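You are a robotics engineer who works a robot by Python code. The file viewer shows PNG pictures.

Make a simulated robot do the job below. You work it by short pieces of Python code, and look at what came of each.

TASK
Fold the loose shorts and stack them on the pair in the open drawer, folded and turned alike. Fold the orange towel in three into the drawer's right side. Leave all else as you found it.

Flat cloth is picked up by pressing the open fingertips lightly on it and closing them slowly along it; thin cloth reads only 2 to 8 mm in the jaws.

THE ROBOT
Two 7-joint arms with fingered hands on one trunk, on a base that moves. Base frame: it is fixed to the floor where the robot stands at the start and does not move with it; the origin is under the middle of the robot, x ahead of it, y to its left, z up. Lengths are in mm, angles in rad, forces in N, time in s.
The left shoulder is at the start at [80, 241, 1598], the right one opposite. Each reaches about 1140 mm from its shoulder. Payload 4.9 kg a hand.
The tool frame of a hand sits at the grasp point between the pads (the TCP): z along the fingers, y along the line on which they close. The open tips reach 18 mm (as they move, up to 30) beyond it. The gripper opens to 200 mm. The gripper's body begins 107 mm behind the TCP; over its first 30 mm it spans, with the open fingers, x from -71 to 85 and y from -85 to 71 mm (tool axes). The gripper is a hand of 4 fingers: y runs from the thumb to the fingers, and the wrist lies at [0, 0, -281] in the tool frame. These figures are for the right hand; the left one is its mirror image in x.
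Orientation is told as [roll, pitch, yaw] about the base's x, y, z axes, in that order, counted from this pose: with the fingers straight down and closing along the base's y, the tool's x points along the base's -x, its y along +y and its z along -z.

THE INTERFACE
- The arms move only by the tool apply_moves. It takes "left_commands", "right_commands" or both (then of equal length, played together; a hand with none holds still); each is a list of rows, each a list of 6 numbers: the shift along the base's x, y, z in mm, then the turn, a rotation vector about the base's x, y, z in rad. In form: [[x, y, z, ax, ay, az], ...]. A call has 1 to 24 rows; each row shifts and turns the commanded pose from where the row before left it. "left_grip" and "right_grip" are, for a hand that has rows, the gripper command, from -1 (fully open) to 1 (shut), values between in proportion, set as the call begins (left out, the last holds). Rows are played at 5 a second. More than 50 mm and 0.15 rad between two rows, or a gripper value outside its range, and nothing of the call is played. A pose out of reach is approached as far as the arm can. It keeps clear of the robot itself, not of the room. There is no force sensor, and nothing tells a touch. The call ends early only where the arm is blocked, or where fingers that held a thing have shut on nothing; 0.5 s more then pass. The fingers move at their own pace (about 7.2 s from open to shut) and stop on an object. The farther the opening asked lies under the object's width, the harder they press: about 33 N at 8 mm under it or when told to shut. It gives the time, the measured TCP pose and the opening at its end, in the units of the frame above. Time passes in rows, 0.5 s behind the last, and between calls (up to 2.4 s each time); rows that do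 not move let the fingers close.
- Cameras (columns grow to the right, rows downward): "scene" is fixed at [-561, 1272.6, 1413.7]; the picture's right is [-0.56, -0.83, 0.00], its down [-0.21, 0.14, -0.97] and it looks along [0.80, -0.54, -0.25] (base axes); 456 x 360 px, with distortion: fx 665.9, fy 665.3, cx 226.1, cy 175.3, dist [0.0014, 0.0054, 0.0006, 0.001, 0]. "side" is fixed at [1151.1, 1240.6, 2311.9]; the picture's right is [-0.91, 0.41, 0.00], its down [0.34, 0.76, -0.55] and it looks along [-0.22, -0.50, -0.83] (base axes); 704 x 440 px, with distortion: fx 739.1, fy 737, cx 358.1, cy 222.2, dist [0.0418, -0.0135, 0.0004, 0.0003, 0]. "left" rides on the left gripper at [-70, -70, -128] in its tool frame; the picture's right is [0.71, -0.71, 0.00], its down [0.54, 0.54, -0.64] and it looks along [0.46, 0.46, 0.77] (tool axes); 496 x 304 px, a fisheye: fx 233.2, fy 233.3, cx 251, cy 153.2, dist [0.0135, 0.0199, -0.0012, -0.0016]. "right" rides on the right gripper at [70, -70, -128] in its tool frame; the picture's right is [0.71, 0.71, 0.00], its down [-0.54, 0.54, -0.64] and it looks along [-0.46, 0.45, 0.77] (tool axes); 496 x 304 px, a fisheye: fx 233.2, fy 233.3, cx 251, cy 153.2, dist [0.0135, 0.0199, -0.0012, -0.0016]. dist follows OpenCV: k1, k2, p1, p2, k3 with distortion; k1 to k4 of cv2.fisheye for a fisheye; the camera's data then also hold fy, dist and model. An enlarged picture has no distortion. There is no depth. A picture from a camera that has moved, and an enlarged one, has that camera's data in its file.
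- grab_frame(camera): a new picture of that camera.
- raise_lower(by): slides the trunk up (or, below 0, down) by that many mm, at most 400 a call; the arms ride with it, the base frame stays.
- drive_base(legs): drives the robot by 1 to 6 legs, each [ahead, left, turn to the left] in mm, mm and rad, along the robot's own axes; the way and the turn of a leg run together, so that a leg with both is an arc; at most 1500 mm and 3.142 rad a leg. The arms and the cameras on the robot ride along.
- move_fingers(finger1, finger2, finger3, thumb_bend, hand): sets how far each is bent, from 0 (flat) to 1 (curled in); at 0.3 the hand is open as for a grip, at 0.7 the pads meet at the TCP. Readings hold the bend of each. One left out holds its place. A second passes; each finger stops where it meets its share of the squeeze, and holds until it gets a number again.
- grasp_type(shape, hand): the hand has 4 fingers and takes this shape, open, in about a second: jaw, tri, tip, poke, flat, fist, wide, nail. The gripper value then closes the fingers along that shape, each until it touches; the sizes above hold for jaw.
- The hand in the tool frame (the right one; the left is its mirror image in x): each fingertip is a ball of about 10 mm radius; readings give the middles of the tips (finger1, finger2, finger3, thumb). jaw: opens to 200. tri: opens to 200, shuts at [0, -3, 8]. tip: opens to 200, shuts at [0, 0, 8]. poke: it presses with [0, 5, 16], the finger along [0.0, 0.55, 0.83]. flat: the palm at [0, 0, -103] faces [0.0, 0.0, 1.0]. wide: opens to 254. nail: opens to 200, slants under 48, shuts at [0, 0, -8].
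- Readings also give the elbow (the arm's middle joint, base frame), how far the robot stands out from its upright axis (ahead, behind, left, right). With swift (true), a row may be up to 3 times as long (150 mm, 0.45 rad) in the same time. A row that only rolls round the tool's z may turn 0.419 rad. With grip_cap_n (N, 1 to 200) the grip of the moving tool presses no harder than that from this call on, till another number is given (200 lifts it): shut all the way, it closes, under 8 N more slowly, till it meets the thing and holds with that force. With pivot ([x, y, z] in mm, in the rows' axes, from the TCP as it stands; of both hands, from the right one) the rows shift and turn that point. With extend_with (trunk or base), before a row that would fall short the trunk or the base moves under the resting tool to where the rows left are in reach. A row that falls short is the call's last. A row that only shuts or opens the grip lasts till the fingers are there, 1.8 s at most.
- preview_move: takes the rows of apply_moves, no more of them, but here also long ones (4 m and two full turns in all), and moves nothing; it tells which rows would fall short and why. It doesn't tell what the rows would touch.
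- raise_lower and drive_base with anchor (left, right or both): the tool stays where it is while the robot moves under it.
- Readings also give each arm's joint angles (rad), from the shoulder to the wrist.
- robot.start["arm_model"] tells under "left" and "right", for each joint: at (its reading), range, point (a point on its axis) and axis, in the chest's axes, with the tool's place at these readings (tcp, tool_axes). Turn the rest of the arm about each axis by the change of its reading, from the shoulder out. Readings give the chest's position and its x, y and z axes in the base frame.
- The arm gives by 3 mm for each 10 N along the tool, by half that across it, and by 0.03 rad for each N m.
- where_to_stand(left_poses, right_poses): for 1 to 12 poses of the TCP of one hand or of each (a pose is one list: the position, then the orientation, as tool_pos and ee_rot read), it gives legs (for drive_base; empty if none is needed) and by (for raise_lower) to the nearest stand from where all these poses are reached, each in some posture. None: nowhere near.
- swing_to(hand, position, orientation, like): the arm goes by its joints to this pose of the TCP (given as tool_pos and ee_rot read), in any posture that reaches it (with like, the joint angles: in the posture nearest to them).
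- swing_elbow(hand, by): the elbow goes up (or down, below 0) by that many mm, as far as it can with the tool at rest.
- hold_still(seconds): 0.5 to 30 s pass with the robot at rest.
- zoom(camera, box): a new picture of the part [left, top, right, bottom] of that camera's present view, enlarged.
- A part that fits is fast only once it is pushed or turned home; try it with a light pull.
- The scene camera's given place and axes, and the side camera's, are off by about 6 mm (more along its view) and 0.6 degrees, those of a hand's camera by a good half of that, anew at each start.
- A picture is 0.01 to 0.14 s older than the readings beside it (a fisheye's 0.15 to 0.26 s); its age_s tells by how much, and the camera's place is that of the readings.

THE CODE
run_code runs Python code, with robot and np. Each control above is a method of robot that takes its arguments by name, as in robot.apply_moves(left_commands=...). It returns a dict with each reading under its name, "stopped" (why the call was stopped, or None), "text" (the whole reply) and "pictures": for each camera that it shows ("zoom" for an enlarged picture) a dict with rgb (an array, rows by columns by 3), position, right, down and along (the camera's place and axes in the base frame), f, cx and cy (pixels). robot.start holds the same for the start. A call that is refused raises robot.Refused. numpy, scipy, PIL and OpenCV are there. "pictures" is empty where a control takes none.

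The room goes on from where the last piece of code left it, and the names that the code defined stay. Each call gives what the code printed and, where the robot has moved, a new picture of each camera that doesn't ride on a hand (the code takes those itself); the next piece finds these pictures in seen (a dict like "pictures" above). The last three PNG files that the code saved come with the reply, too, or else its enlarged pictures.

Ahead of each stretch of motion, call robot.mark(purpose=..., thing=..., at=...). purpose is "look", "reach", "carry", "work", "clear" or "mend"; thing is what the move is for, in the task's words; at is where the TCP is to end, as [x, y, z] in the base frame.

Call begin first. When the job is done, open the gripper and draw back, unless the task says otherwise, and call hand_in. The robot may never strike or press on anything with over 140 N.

Request:
begin()

```text
The code runs in /workdir/runs/start0.
clock: 0.0
left_tool_pos: [496.5, 427.7, 1003.3]
left_ee_rot: [0.0, 0.0, 0.0]
left_width: 199.9
left_shape: jaw
left_bend: [0.3, 0.3, 0.3, 0.3]
left_fingertips: [[-109.9, -0.4, 9.0], [0.0, 110.3, 8.1], [109.6, -0.7, 8.0], [0.1, -110.5, 7.4]]
left_joint angles: [-0.803, 0.768, 1.817, 1.96, -0.742, -1.684, 0.361]
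left_elbow: [319.0, 50.0, 1269.0]
right_tool_pos: [586.7, -15.4, 994.5]
right_ee_rot: [0.0, 0.002, 0.0]
right_width: 199.9
right_shape: jaw
right_bend: [0.3, 0.3, 0.3, 0.3]
right_fingertips: [[109.4, 0.0, 7.5], [-0.5, 109.4, 8.0], [-109.0, 0.0, 8.3], [-0.3, -110.2, 8.5]]
right_joint angles: [0.548, 0.668, -1.47, 1.679, 0.67, -1.717, -0.56]
right_elbow: [341.0, -351.9, 1249.0]
trunk travel left (down, up): [-615.0, 225.0]
robot x, y, heading: [-1.4, -0.5, -0.001]
stands out: [710.0, 300.0, 550.0, 440.0]
chest position: [6.5, -0.1, 1597.4]
chest axes: [[1.0, -0.0001, -0.004], [0.0001, 1.0, 0.0], [0.004, 0.0, 1.0]]
at 0 s; pictures: scene, side
```

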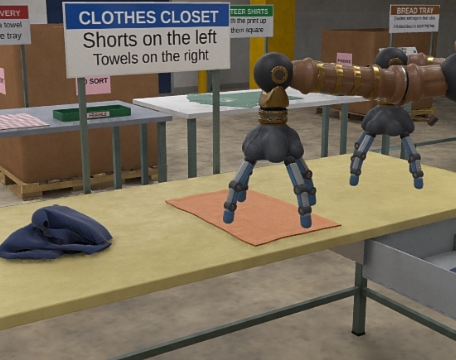

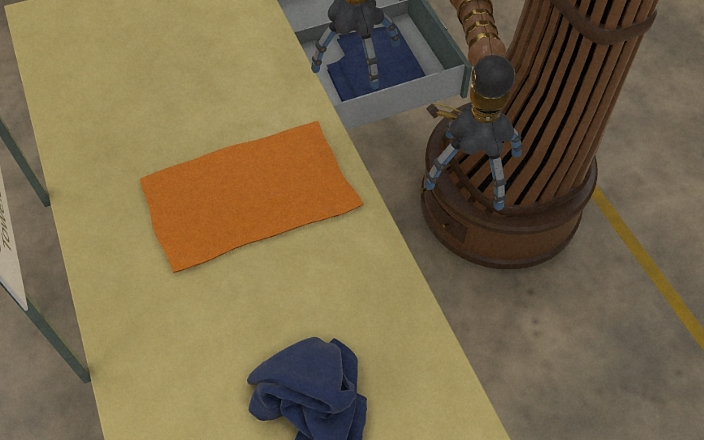

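```python
import numpy as np, cv2
from PIL import Image
print(robot.start.keys())
for k,v in robot.start['pictures'].items():
    print(k,{a:(b if a!='rgb' else b.shape) for a,b in v.items()})
print(robot.start['arm_model'])
L=robot.grab_frame(camera='left'); R=robot.grab_frame(camera='right')
print(L['text'])
def save(p,name,s=1):
    im=Image.fromarray(p['rgb'] if isinstance(p,dict) else p)
    if s!=1: im=im.resize((int(im.width*s),int(im.height*s)),Image.LANCZOS)
    im.save(name)
save(L['pictures']['left'],'l.png',2); save(R['pictures']['right'],'r.png',2)
z=robot.zoom(camera='side',box=[280,0,480,140])
print({a:(b if a!='rgb' else b.shape) for a,b in z['pictures']['zoom'].items()})
save(z['pictures']['zoom'],'z.png')
```

```text
dict_keys(['stopped', 'text', 'clock', 'left_tool_pos', 'left_ee_rot', 'left_width', 'left_shape', 'left_bend', 'left_fingertips', 'left_joint angles', 'left_elbow', 'right_tool_pos', 'right_ee_rot', 'right_width', 'right_shape', 'right_bend', 'right_fingertips', 'right_joint angles', 'right_elbow', 'trunk travel left (down, up)', 'robot x, y, heading', 'stands out', 'chest position', 'chest axes', 'pictures', 'arm_model'])
scene {'position': array([-561. , 1272.6, 1413.7]), 'right': array([-0.5573, -0.8303,  0.    ]), 'down': array([-0.2097,  0.1408, -0.9676]), 'along': array([ 0.8034, -0.5392, -0.2526]), 'f': 665.9, 'cx': 226.1, 'cy': 175.3, 'fy': 665.3, 'dist': array([0.0014, 0.0054, 0.0006, 0.001 , 0.    ]), 'model': 'radial', 'age_s': 0.085, 'rgb': (360, 456, 3)}
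right {'position': array([ 517.1,  -84.7, 1122.1]), 'right': array([-0.7074,  0.7068,  0.0011]), 'down': array([0.5427, 0.542 , 0.6417]), 'along': array([ 0.4529,  0.4545, -0.767 ]), 'f': 233.2, 'cx': 251.0, 'cy': 153.2, 'fy': 233.3, 'dist': array([ 0.0135,  0.0199, -0.0012, -0.0016]), 'model': 'fisheye', 'age_s': 0.196, 'rgb': (304, 496, 3)}
left {'position': array([ 566.2,  357.3, 1131.7]), 'right': array([-0.7065, -0.7077,  0.0009]), 'down': array([-0.5411,  0.5411,  0.6437]), 'along': array([-0.4561,  0.4543, -0.7652]), 'f': 233.2, 'cx': 251.0, 'cy': 153.2, 'fy': 233.3, 'dist': array([ 0.0135,  0.0199, -0.0012, -0.0016]), 'model': 'fisheye', 'age_s': 0.229, 'rgb': (304, 496, 3)}
side {'position': array([1151.1, 1240.6, 2311.9]), 'right': array([-0.9133,  0.4074,  0.    ]), 'down': array([ 0.3399,  0.762 , -0.5511]), 'along': array([-0.2245, -0.5033, -0.8344]), 'f': 739.1, 'cx': 358.1, 'cy': 222.2, 'fy': 737.0, 'dist': array([ 0.0418, -0.0135,  0.0004,  0.0003,  0.    ]), 'model': 'radial', 'age_s': 0.088, 'rgb': (440, 704, 3)}
{'left': {'at': [-0.80372, 0.76742, 1.81776, 1.95948, -0.74176, -1.68494, 0.36128], 'range': [[-1.8675, 1.8675], [-1.15192, 2.16421], [-2.56563, 2.56563], [0.03491, 2.56563], [-2.86234, 2.86234], [-2.00713, 2.00713], [-3.00197, 3.00197]], 'point': [[73.1, 241.0, 110.8], [73.5, 241.0, 0.4], [138.6, 173.9, -95.9], [314.2, 50.6, -327.5], [388.0, 166.7, -342.1], [486.3, 427.6, -309.3], [486.8, 427.7, -379.3]], 'axis': [[-0.004, 0.0, 1.0], [-0.7199, -0.694, -0.0029], [-0.4847, 0.4998, 0.7178], [0.6576, -0.3328, 0.6759], [-0.35, -0.9294, -0.1171], [0.9356, -0.3531, 0.0066], [-0.0073, -0.0007, 1.0]], 'slides': [False, False, False, False, False, False, False], 'tcp': [488.3, 427.8, -590.0], 'tool_axes': [[-1.0, -0.0004, -0.0073], [-0.0004, 1.0, 0.0007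], [0.0073, 0.0007, -1.0]]}, 'right': {'at': [0.54786, 0.66829, -1.47009, 1.67918, 0.67073, -1.71653, -0.55955], 'range': [[-1.8675, 1.8675], [-1.15192, 2.16421], [-2.56563, 2.56563], [0.03491, 2.56563], [-2.86234, 2.86234], [-2.00713, 2.00713], [-3.00197, 3.00197]], 'point': [[73.1, -240.9, 110.8], [73.5, -240.9, 0.5], [144.9, -284.2, -104.5], [335.8, -351.8, -346.9], [429.5, -250.7, -359.1], [576.7, -15.4, -317.3], [577.2, -15.3, -387.3]], 'axis': [[0.004, 0.0, -1.0], [-0.5208, -0.8536, -0.0021], [0.5322, -0.3228, -0.7827], [0.6117, -0.4925, 0.6191], [0.5243, 0.8384, 0.149], [0.8474, -0.5309, 0.0057], [0.0069, 0.0002, -1.0]], 'slides': [False, False, False, False, False, False, False], 'tcp': [578.6, -15.3, -598.0], 'tool_axes': [[-1.0, 0.0001, -0.0069], [0.0001, 1.0, 0.0002], [0.0069, 0.0002, -1.0]]}}
taken
{'position': array([1151.1, 1240.6, 2311.9]), 'right': array([-0.9133,  0.4074,  0.    ]), 'down': array([ 0.3399,  0.762 , -0.5511]), 'along': array([-0.2245, -0.5033, -0.8344]), 'f': 2335.3, 'cx': 282.9, 'cy': 701.6, 'age_s': 0.088, 'rgb': (442, 704, 3)}
at 0 s; pictures: l.png, r.png, z.png
```

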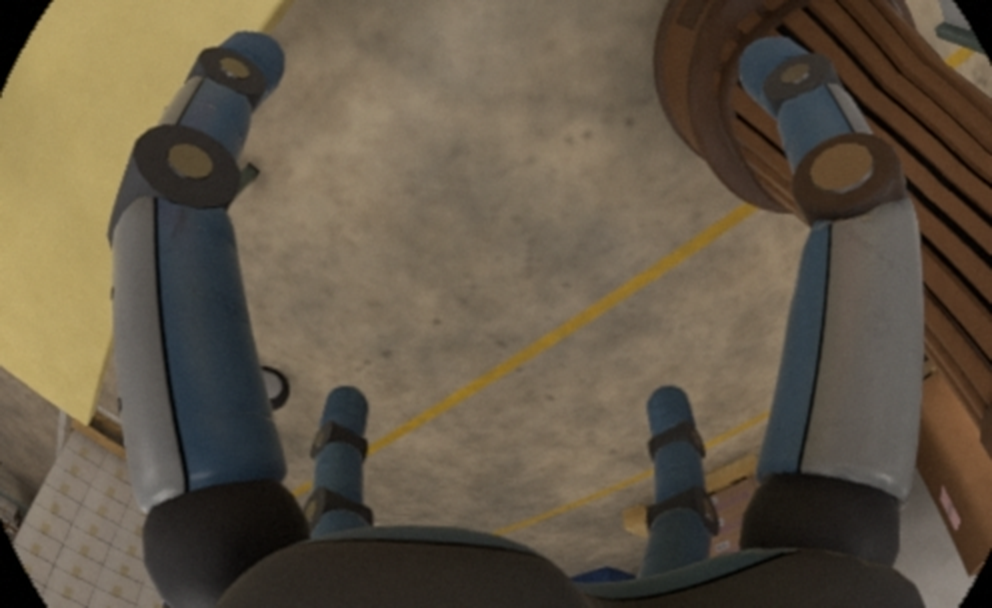

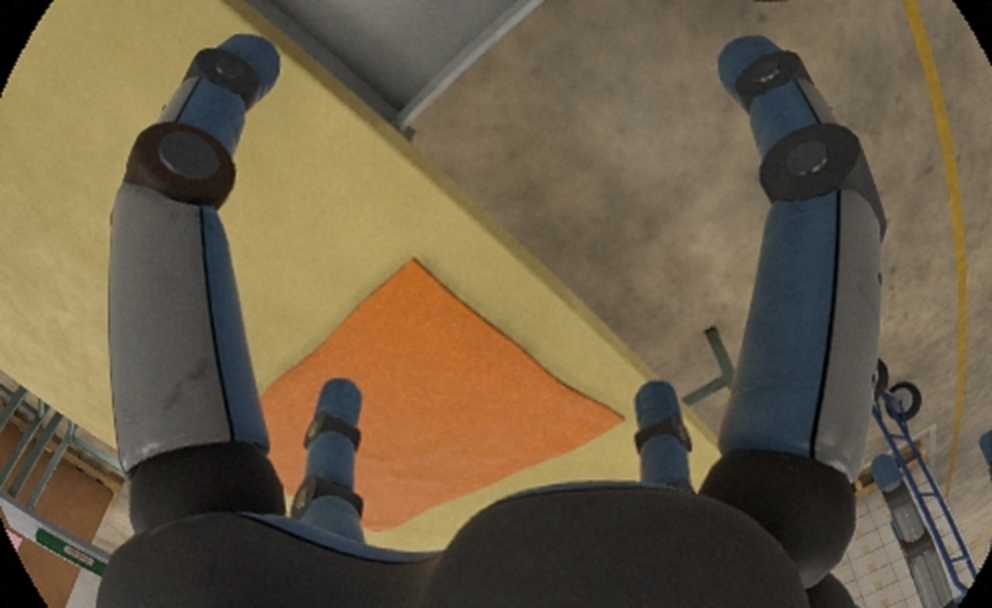

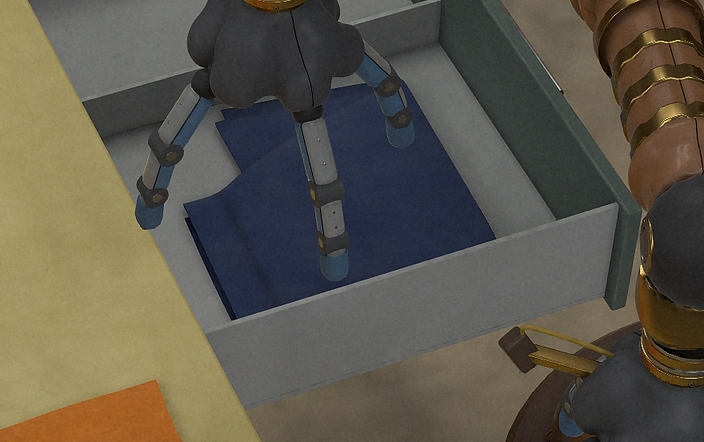

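```python
z1=robot.zoom(camera='side',box=[220,320,400,440])['pictures']['zoom']; save(z1,'z1.png',1.4)
z2=robot.zoom(camera='scene',box=[0,180,130,280])['pictures']['zoom']; save(z2,'z2.png',2)
z3=robot.zoom(camera='scene',box=[320,200,456,340])['pictures']['zoom']; save(z3,'z3.png',2)
zd=z['pictures']['zoom']
```

```text
at 0 s; pictures: z1.png, z2.png, z3.png
```

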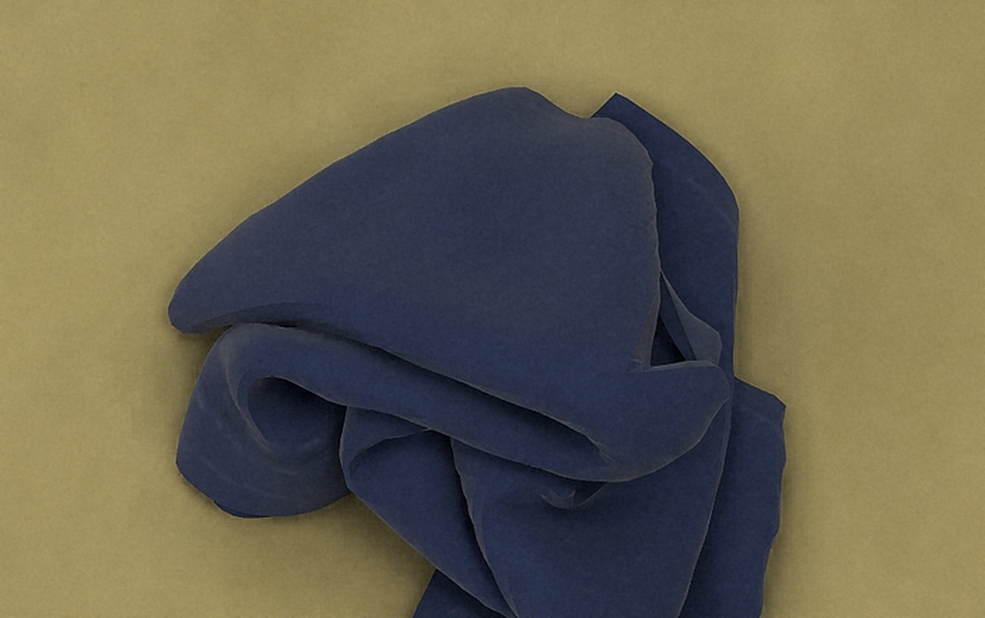

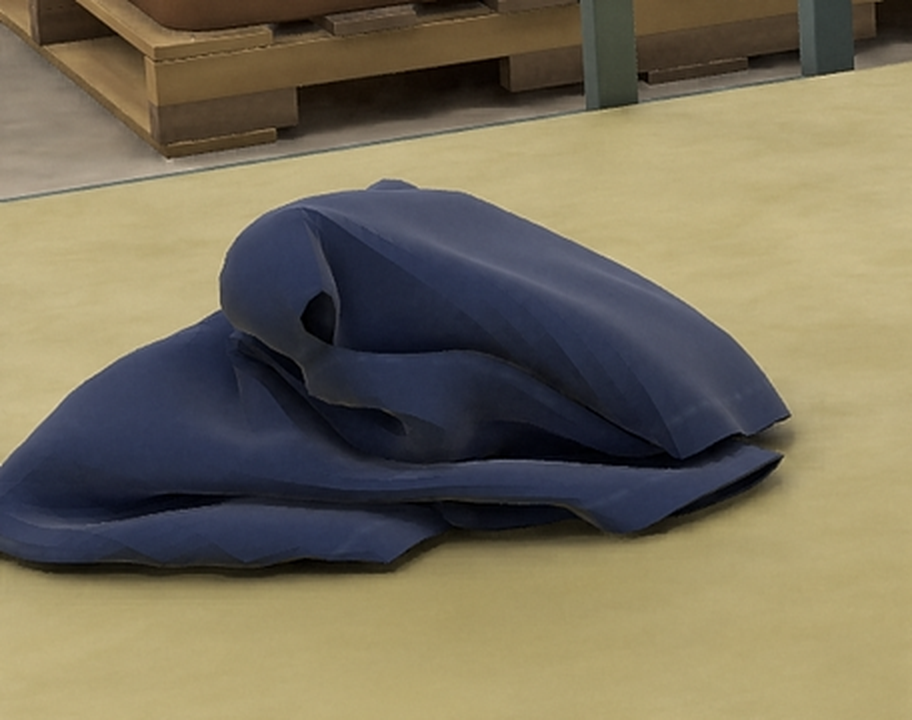

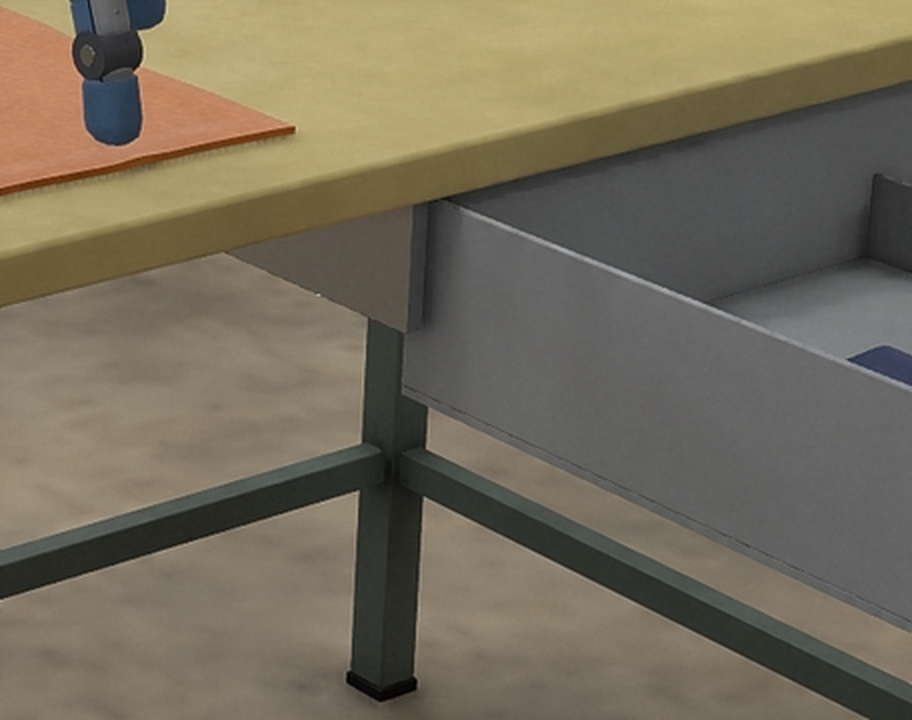

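```python
def Kof(p): return np.array([[p['f'],0,p['cx']],[0,p.get('fy',p['f']),p['cy']],[0,0,1.]])
def Rof(p): return np.array([p['right'],p['down'],p['along']],float)
def ray(p,uv):
    uv=np.array(uv,float).reshape(-1,1,2)
    if p.get('model')=='fisheye': n=cv2.fisheye.undistortPoints(uv,Kof(p),np.array(p['dist'],float))
    elif 'dist' in p: n=cv2.undistortPoints(uv,Kof(p),np.array(p['dist'],float))
    else: n=cv2.undistortPoints(uv,Kof(p),None)
    n=n.reshape(-1,2); d=np.c_[n,np.ones(len(n))]@Rof(p)
    return d/np.linalg.norm(d,axis=1,keepdims=True)
def onz(p,uv,z):
    d=ray(p,uv); o=np.array(p['position'],float)
    r=o+d*((z-o[2])/d[:,2])[:,None]
    return r[0] if len(r)==1 else r
def proj(p,X):
    X=np.array(X,float).reshape(-1,3); c=(X-np.array(p['position']))@Rof(p).T
    if p.get('model')=='fisheye':
        r=np.hypot(c[:,0],c[:,1]); th=np.arctan2(r,c[:,2]); k=p['dist']
        td=th*(1+k[0]*th**2+k[1]*th**4+k[2]*th**6+k[3]*th**8)
        return np.c_[p['f']*td*c[:,0]/np.maximum(r,1e-9)+p['cx'],p['fy']*td*c[:,1]/np.maximum(r,1e-9)+p['cy']]
    u,_=cv2.projectPoints(c,np.zeros(3),np.zeros(3),Kof(p),np.array(p.get('dist',np.zeros(5)),float))
    return u.reshape(-1,2)
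def tri(*obs):
    A=np.zeros((3,3));b=np.zeros(3);L=[]
    for p,uv in obs:
        d=ray(p,uv)[0];o=np.array(p['position'],float);M=np.eye(3)-np.outer(d,d);A+=M;b+=M@o;L.append((M,o))
    X=np.linalg.solve(A,b)
    return X.round(1),[round(float(np.linalg.norm(M@(X-o))),1) for M,o in L]
S0=robot.start['pictures']
zs=robot.zoom(camera='side',box=[120,100,380,290])['pictures']['zoom']; save(zs,'z1.png',1.5)
zc=robot.zoom(camera='scene',box=[155,170,355,260])['pictures']['zoom']; save(zc,'z2.png',2)
print(zs['rgb'].shape,zc['rgb'].shape)
for a,b in [((318,121),(341,225)),((362,205),(254,245)),((174,272),(166,201)),((141,179),(232,188))]:
    print(tri((S0['side'],a),(S0['scene'],b)))
r0=R['pictures']['right']
print(tri((S0['side'],(318,121)),(S0['scene'],(341,225)),(r0,(207,129))))
print(tri((S0['side'],(362,205)),(S0['scene'],(254,245)),(r0,(312,208.5))))
```

```text
(442, 704, 3) (360, 456, 3)
(array([721.2,  14.9, 817.6]), [12.2, 12.2])
(array([725.6, 311.2, 818.4]), [12.5, 12.5])
(array([1197.8,  305.9,  816. ]), [12.9, 12.9])
(array([1201.6,   39.7,  826.3]), [27.9, 27.9])
(array([718.8,  13.3, 814.7]), [12.3, 12.8, 5.2])
(array([722.1, 311.2, 816.2]), [13.0, 12.8, 5.7])
at 0 s; pictures: z1.png, z2.png
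```

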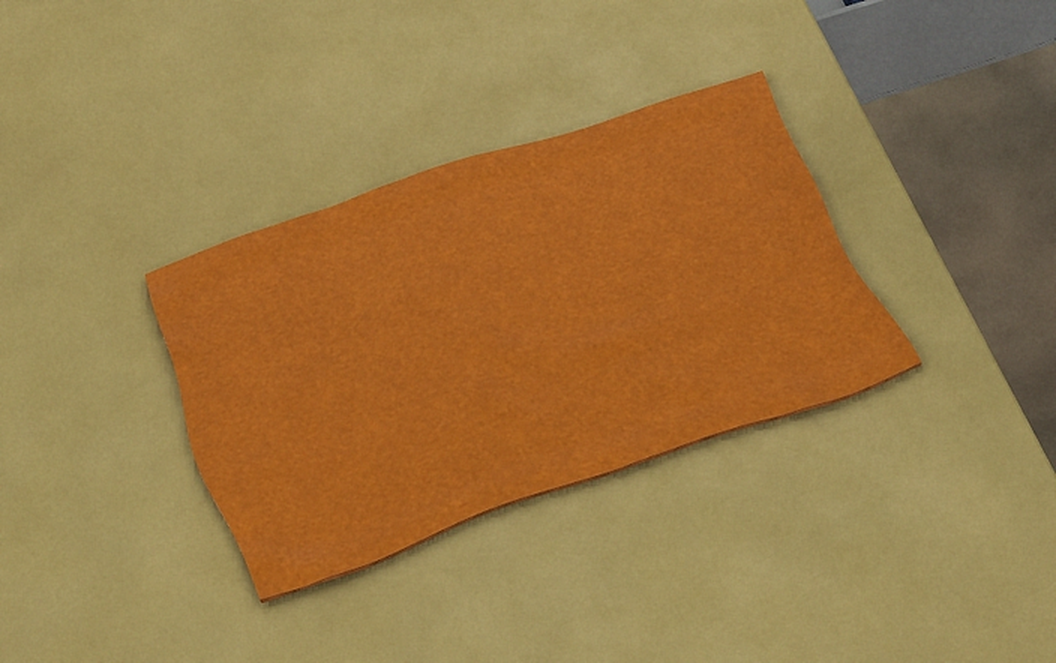

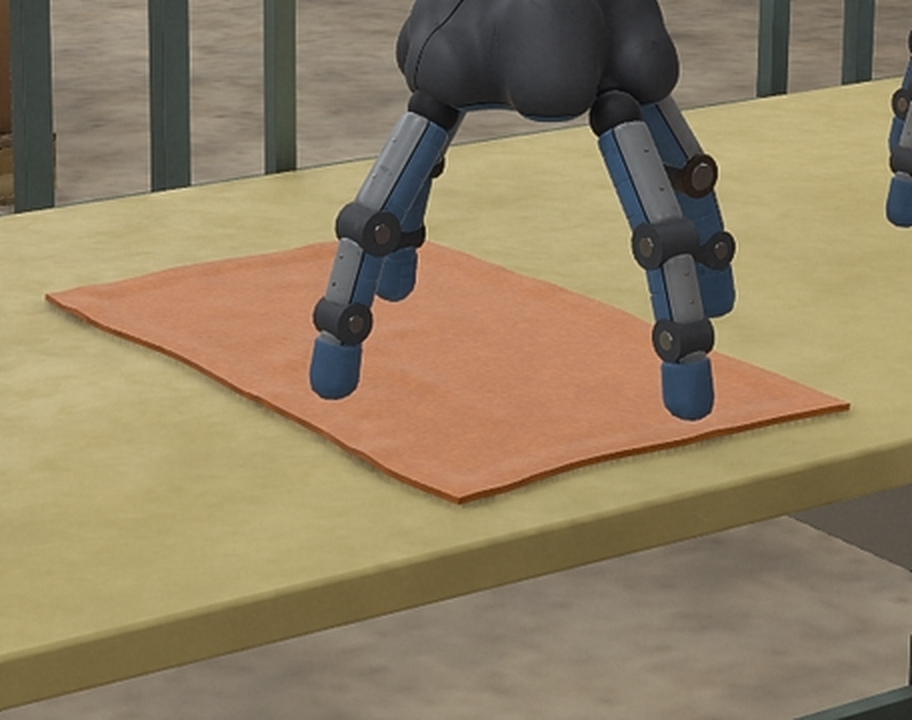

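```python
from scipy.spatial.transform import Rotation as Rot
R0=np.diag([-1.,1,-1])
def Rtool(rpy): return Rot.from_euler('xyz',rpy).as_matrix()@R0
def tips(st,h):
    return np.array(st[h+'_tool_pos'])+np.array(st[h+'_fingertips'])@Rtool(st[h+'_ee_rot']).T
T0=np.r_[tips(robot.start,'left'),tips(robot.start,'right')]
print(T0.round(1))
def draw(p,X,name,s=2,lab=True,lines=None):
    im=cv2.resize(np.ascontiguousarray(p['rgb']),None,fx=s,fy=s,interpolation=cv2.INTER_CUBIC)
    if X is not None and len(X):
      for i,u in enumerate(proj(p,X)):
        c=tuple(int(round((v+.5)*s-.5)) for v in np.clip(u,-5000,5000))
        cv2.drawMarker(im,c,(255,0,0),cv2.MARKER_CROSS,10,1)
        if lab: cv2.putText(im,str(i),(c[0]+5,c[1]-5),0,0.5,(255,255,0),1)
    Image.fromarray(im).save(name)
za=robot.zoom(camera='side',box=[300,0,560,220])['pictures']['zoom']
zb=robot.zoom(camera='scene',box=[210,150,440,240])['pictures']['zoom']
print(za['rgb'].shape,zb['rgb'].shape)
draw(za,T0,'z1.png',2); draw(zb,T0,'z2.png',3)
print(proj(za,T0)*2+.5); print(proj(zb,T0)*3+1)
```

```text
[[ 606.4  427.3  994.3]
 [ 496.5  538.   995.2]
 [ 386.9  427.   995.3]
 [ 496.4  317.2  995.9]
 [ 477.3  -15.4  987.2]
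 [ 587.2   94.   986.5]
 [ 695.7  -15.4  986. ]
 [ 587.  -125.6  986. ]]
(442, 704, 3) (360, 456, 3)
[[ 719.10185236  748.96104265]
 [ 995.16478858  832.43808035]
 [1064.47518005  619.85693427]
 [ 801.72484787  543.44083683]
 [ 579.7018195   175.42675341]
 [ 495.28347614  342.77631993]
 [ 262.25117002  277.55956174]
 [ 352.73281808  116.18881828]]
[[ 231.94720077  533.8317022 ]
 [ 156.8274701   656.81223781]
 [ 617.36782507  683.5543056 ]
 [ 646.56935744  552.28122853]
 [1285.72174247  455.71876794]
 [ 902.65786103  438.60245944]
 [ 904.02466856  354.9278287 ]
 [1254.64701343  370.0042404 ]]
at 0 s; pictures: z1.png, z2.png
```

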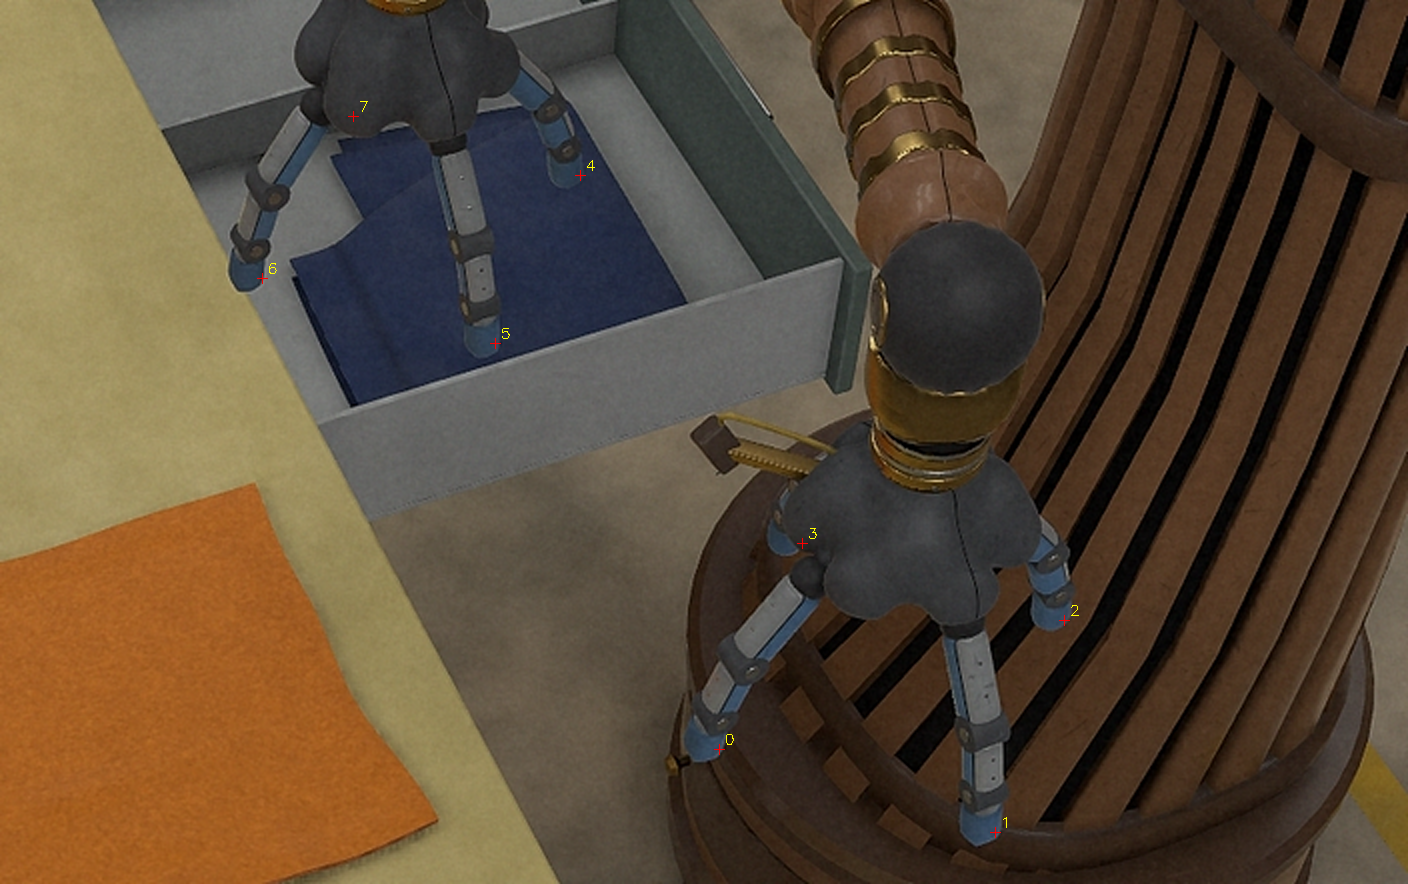

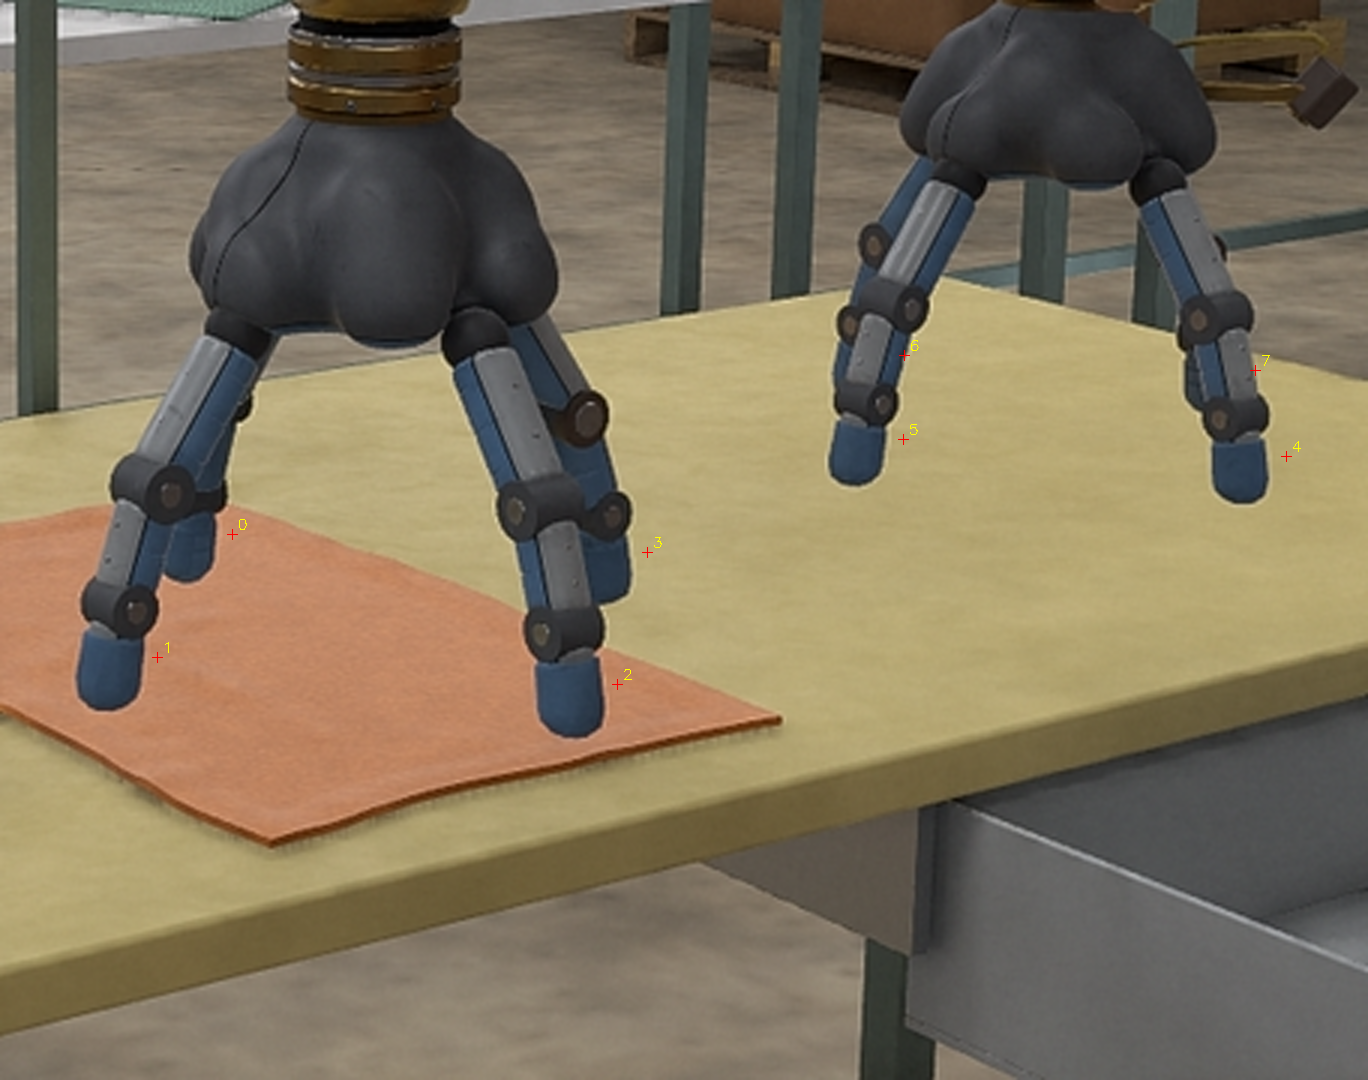

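```python
from scipy.optimize import least_squares
def us(uv,s): return (np.array(uv,float)+.5)/s-.5
CORR={'side':np.zeros(6),'scene':np.zeros(6)}
def fix(p,cam,c=None):
    c=CORR[cam] if c is None else c
    q=dict(p); Rm=Rot.from_rotvec(c[3:]).as_matrix()
    for k in('right','down','along'): q[k]=Rm@np.array(p[k])
    q['position']=np.array(p['position'])+c[:3]; return q
known=[('side',za,us(u,2),T0[i]) for i,u in {0:(704,744),1:(979,827),2:(1050,613),3:(785,539),4:(565,173),5:(482,340),6:(246,275)}.items()]
known+=[('scene',zb,us(u,3),T0[i]) for i,u in {0:(187,554),1:(108,681),2:(571,706),3:(603,575),4:(1240,477),5:(856,460)}.items()]
shared=[[('side',zs,us((762.5,71),1.5)),('scene',zc,us((850,403),2))],
        [('side',zs,us((921,363),1.5)),('scene',zc,us((460,497),2))],
        [('side',zs,us((261,599),1.5)),('scene',zc,us((46,295),2))]]
def res(x):
    c={'side':x[:6],'scene':x[6:12]}; r=[]
    for cam,p,u,X in known: r+=list((proj(fix(p,cam,c[cam]),X)[0]-u)/p['f']*1600/1.0)
    for j,o in enumerate(shared):
        for cam,p,u in o: r+=list((proj(fix(p,cam,c[cam]),x[12+3*j:15+3*j])[0]-u)/p['f']*1600/0.7)
    for k in c: r+=list(c[k][:3]/5)+list(c[k][3:]/0.008)
    return np.array(r)
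x0=np.r_[np.zeros(12),721,15,817,725,311,818,1198,306,816]
s=least_squares(res,x0,x_scale=np.r_[[5]*3,[.01]*3,[5]*3,[.01]*3,[5]*9])
print(s.x.round(4)); print(s.fun.round(1))
CORR['side']=s.x[:6]; CORR['scene']=s.x[6:12]
```

```text
[-1.017700e+00  3.591300e+00  2.761000e-01  7.000000e-04  1.400000e-03
 -3.600000e-03  1.417000e+00 -3.861500e+00  3.743000e-01 -4.800000e-03
 -2.400000e-03 -9.700000e-03  7.086879e+02  9.810700e+00  8.241393e+02
  7.104702e+02  3.056345e+02  8.239282e+02  1.189411e+03  2.991306e+02
  8.221084e+02]
[ 0.1  0.1  0.4 -0.1 -0.7  0.9  0.8 -0.  -0.3 -0.5 -0.9 -0.4  0.7 -0.3
 -0.4  0.8  0.9 -0.6  0.1  0.1 -0.8 -0.3 -0.4  0.1  0.5  0.1 -0.   0.3
  0.2 -0.2 -0.  -0.3 -0.2  0.2  0.   0.2  0.2 -0.1 -0.2  0.7  0.1  0.1
  0.2 -0.5  0.3 -0.8  0.1 -0.6 -0.3 -1.2]
at 0 s; pictures: none, as the robot has not moved
```

```python
def zoomc(cam,box):
    p=robot.zoom(camera=cam,box=[int(b) for b in box])['pictures']['zoom']
    return fix(p,cam) if cam in CORR else p
def grab(cam):
    p=robot.grab_frame(camera=cam)['pictures'][cam]
    return fix(p,cam) if cam in CORR else p
def top(p,z,xr,yr,name=None,s=1.0,step=50,gain=1.0,pts=None):
    # x up, y to the left
    xs=xr[1]-np.arange(int((xr[1]-xr[0])*s))/s; ys=yr[1]-np.arange(int((yr[1]-yr[0])*s))/s
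    Y,X=np.meshgrid(ys,xs); P=np.c_[X.ravel(),Y.ravel(),np.full(X.size,z)]
    ps=p if isinstance(p,list) else [p]; im=np.zeros(X.shape+(3,),np.uint8)
    for q in ps:
        if q.get('model')=='radial' or q.get('model')=='fisheye':
            u=np.concatenate([proj(q,P[i:i+200000]) for i in range(0,len(P),200000)])
        else:
            c=(P-q['position'])@Rof(q).T; u=c[:,:2]/c[:,2:]*q['f']+[q['cx'],q['cy']]
        u=u.reshape(X.shape+(2,)).astype(np.float32)
        a=cv2.remap(np.ascontiguousarray(q['rgb']),u[...,0],u[...,1],cv2.INTER_CUBIC)
        H,W=q['rgb'].shape[:2]; m=(u[...,0]>=1)&(u[...,0]<W-2)&(u[...,1]>=1)&(u[...,1]<H-2); im[m]=a[m]
    raw=im.copy()
    if gain!=1: im=(255*(im/255.)**(1/gain)).astype(np.uint8)
    ov=im.copy()
    for x in range(int(np.ceil(xr[0]/step))*step,int(xr[1])+1,step):
        r=int((xr[1]-x)*s); cv2.line(ov,(0,r),(im.shape[1],r),(255,255,255),1)
    for y in range(int(np.ceil(yr[0]/step))*step,int(yr[1])+1,step):
        c=int((yr[1]-y)*s); cv2.line(ov,(c,0),(c,im.shape[0]),(255,255,255),1)
    im=cv2.addWeighted(im,.75,ov,.25,0)
    for x in range(int(np.ceil(xr[0]/step))*step,int(xr[1])+1,step):
        cv2.putText(im,str(x),(2,int((xr[1]-x)*s)-2),0,.4,(255,0,0),1)
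    for y in range(int(np.ceil(yr[0]/step))*step,int(yr[1])+1,step):
        cv2.putText(im,str(y),(int((yr[1]-y)*s)+2,12),0,.4,(255,0,0),1)
    if pts is not None:
        for q in pts: cv2.drawMarker(im,(int((yr[1]-q[1])*s),int((xr[1]-q[0])*s)),(0,255,0),cv2.MARKER_CROSS,12,1)
    if name: Image.fromarray(im).save(name)
    return raw
sd=grab('side'); sc=grab('scene')
top(sd,820,(200,1600),(-700,1000),'t1.png',s=0.8,step=100)
top(sc,820,(200,1600),(-900,1200),'t2.png',s=0.65,step=100)
zd2=fix(zd,'side'); z3c=fix(z3,'scene')
# drawer's left wall top edge
print('front panel top', onz(zd2,(640,210),790))
for zz in (770,780,790): print(zz,onz(zd2,[(205,331),(615,204)],zz).round(),onz(z3c,us([(445,199),(911,384)],2),zz).round())
```

```text
front panel top [219.92145035 -25.96236701 790.        ]
770 [[631. -69. 770.]
 [225. -59. 770.]] [[686. -85. 770.]
 [375. -77. 770.]]
780 [[635. -61. 780.]
 [231. -50. 780.]] [[666. -64. 780.]
 [361. -57. 780.]]
790 [[638. -52. 790.]
 [237. -42. 790.]] [[647. -43. 790.]
 [346. -36. 790.]]
at 0 s; pictures: t1.png, t2.png
```

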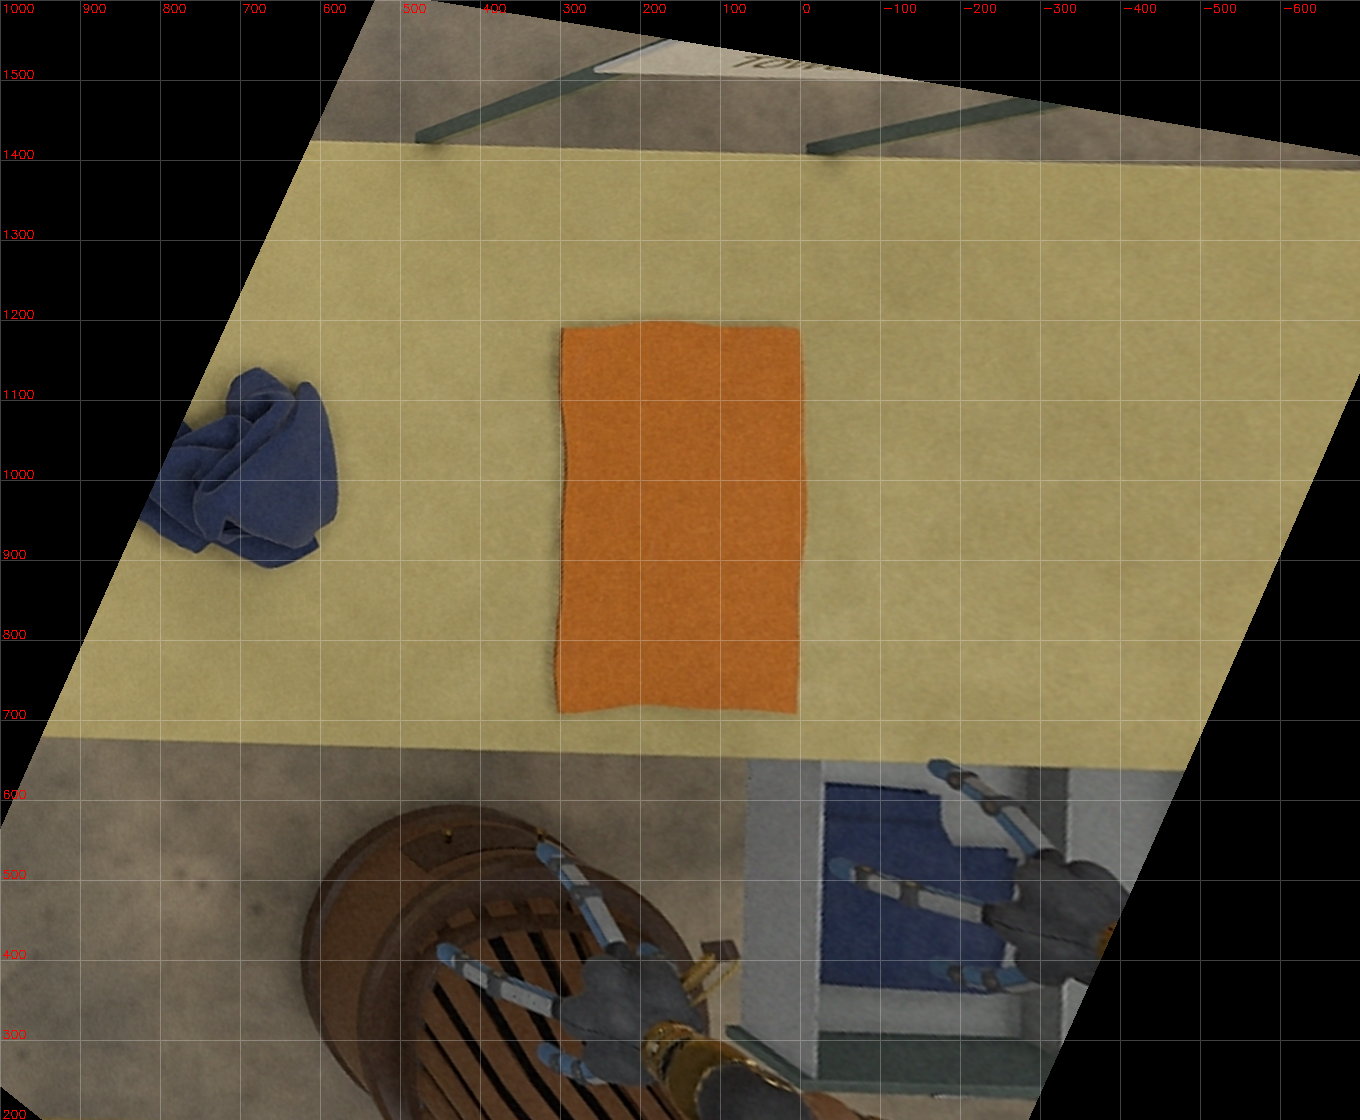

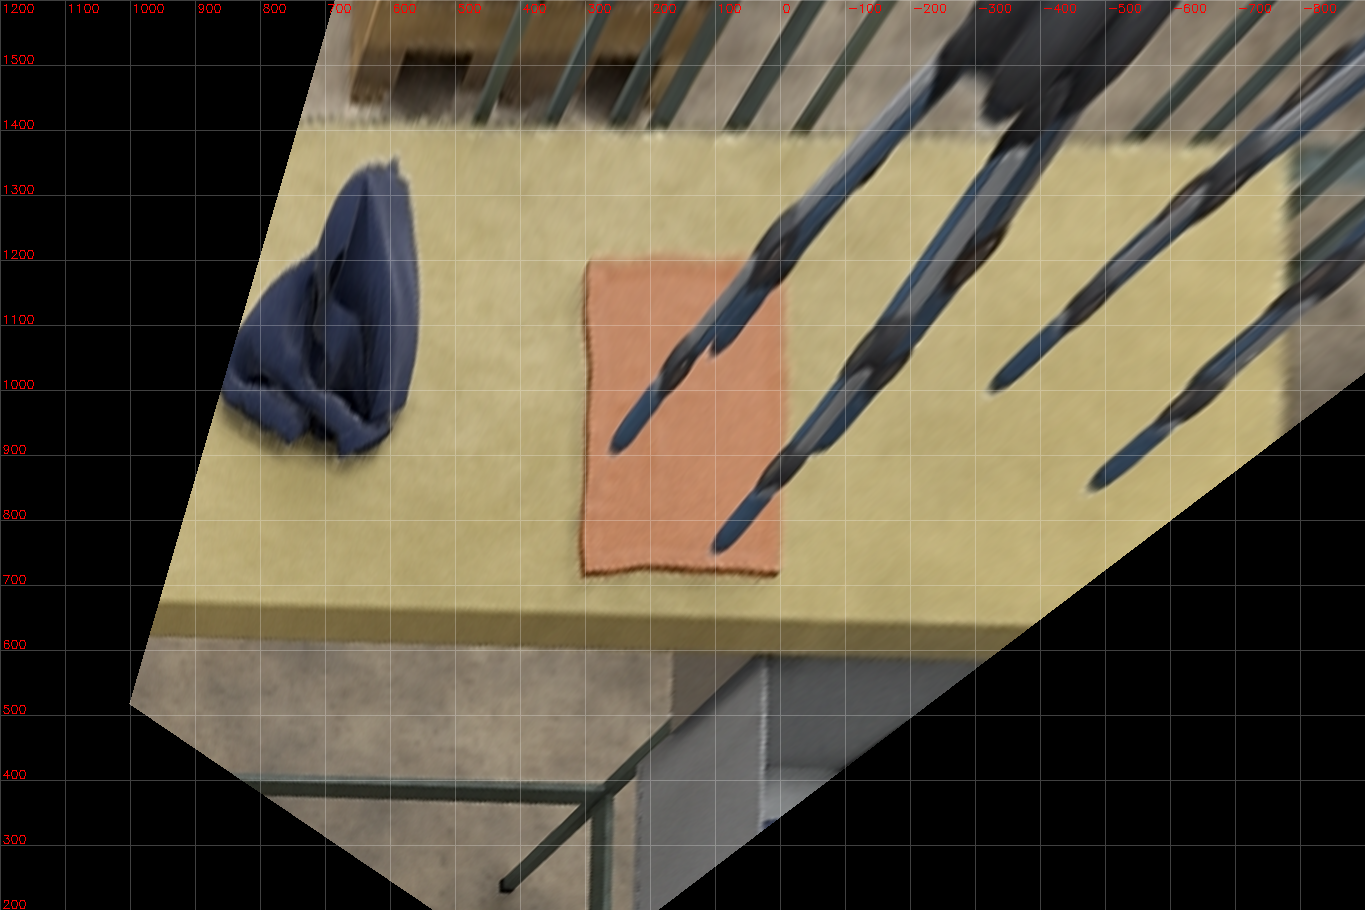

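```python
def gam(p,name,s=1,g=1.8):
    a=p['rgb'] if isinstance(p,dict) else p
    save((255*(a/255.)**(1/g)).astype(np.uint8),name,s)
zr=zoomc('side',[318,20,435,108]); gam(zr,'z1.png',2,2.0)
top(zr,665,(250,650),(-400,-50),'t1.png',s=2.5,gain=2)
zq=zoomc('scene',[400,230,456,290]); gam(zq,'z2.png',2,1.5)
```

```text
at 0 s; pictures: z1.png, t1.png, z2.png
```

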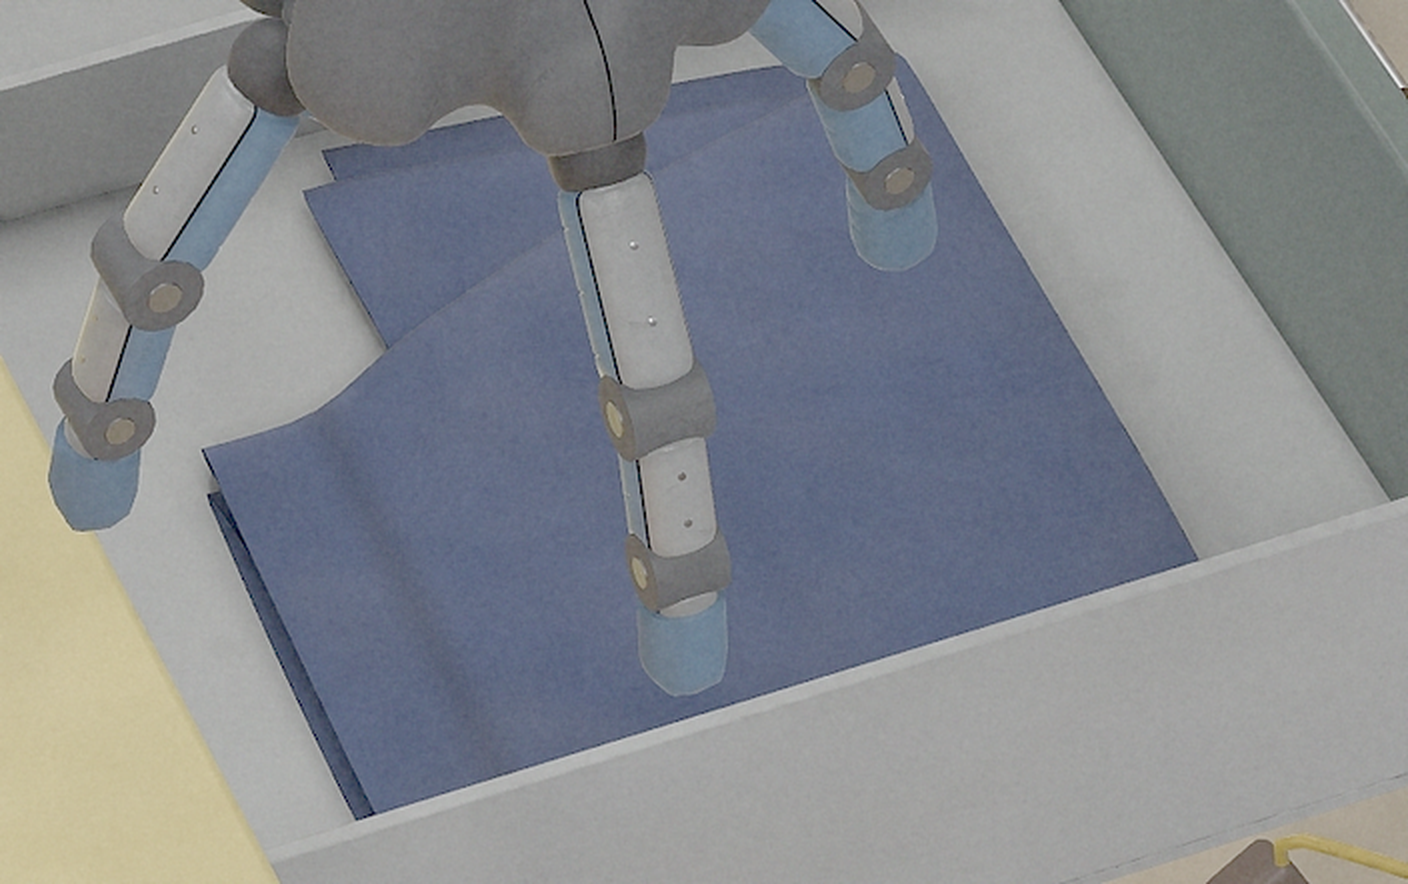

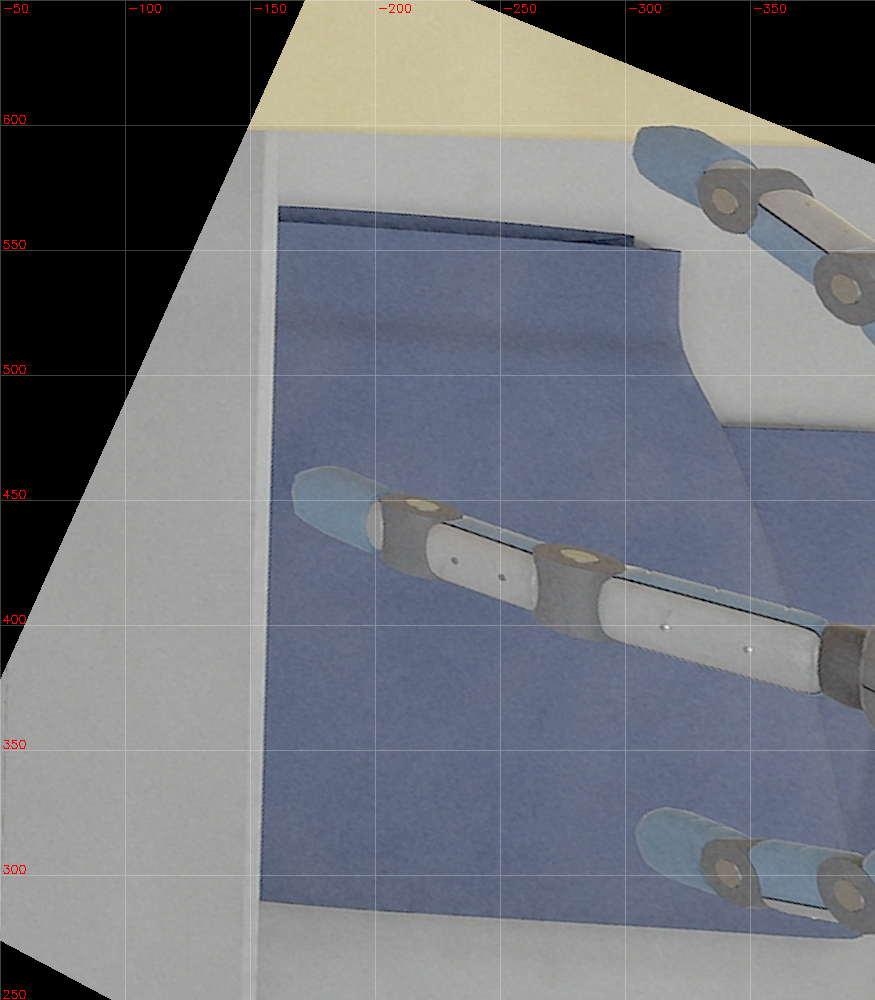

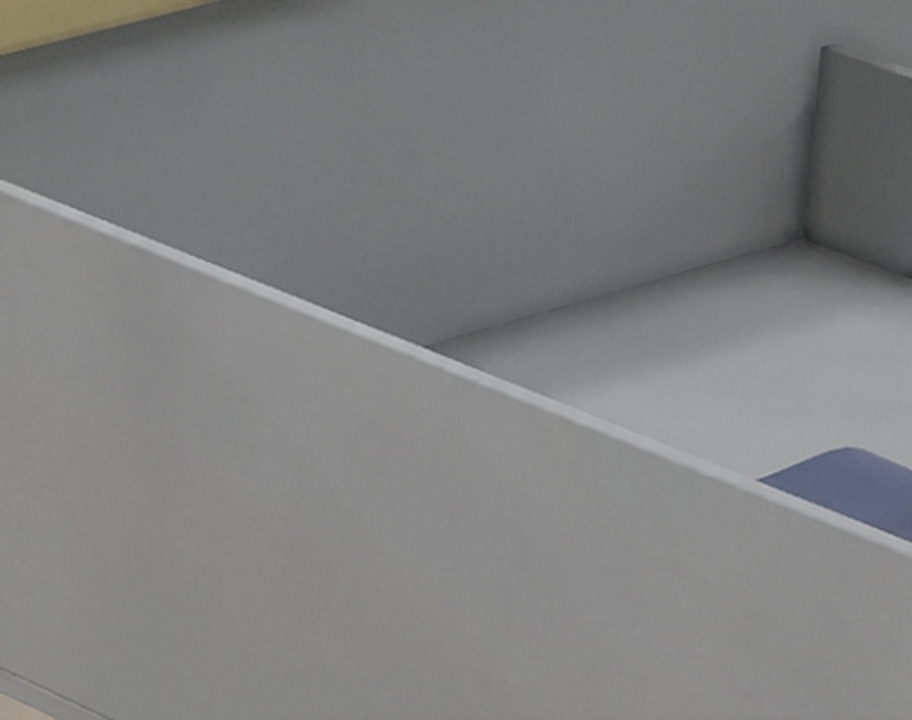

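```python
def enh(p,name,s=1,lo=1,hi=99.5,g=1.2):
    a=(p['rgb'] if isinstance(p,dict) else p).astype(float)
    m=(a[...,2]>a[...,0]+8)
    h=np.percentile(a[m].max(1),hi) if m.sum()>100 else 255
    save((255*np.clip(a/h*0.95,0,1)**(1/g)).astype(np.uint8),name,s)
h1=zoomc('side',[240,330,380,440]); enh(h1,'z1.png',2)
h2=zoomc('scene',[0,198,76,268]); enh(h2,'z2.png',2.6)
h3=zoomc('scene',[45,198,121,268]); enh(h3,'z3.png',2.6)
print(onz(sc,(358,334),0))
```

```text
[1325.96216992 -736.61118995    0.        ]
at 0 s; pictures: z1.png, z2.png, z3.png
```

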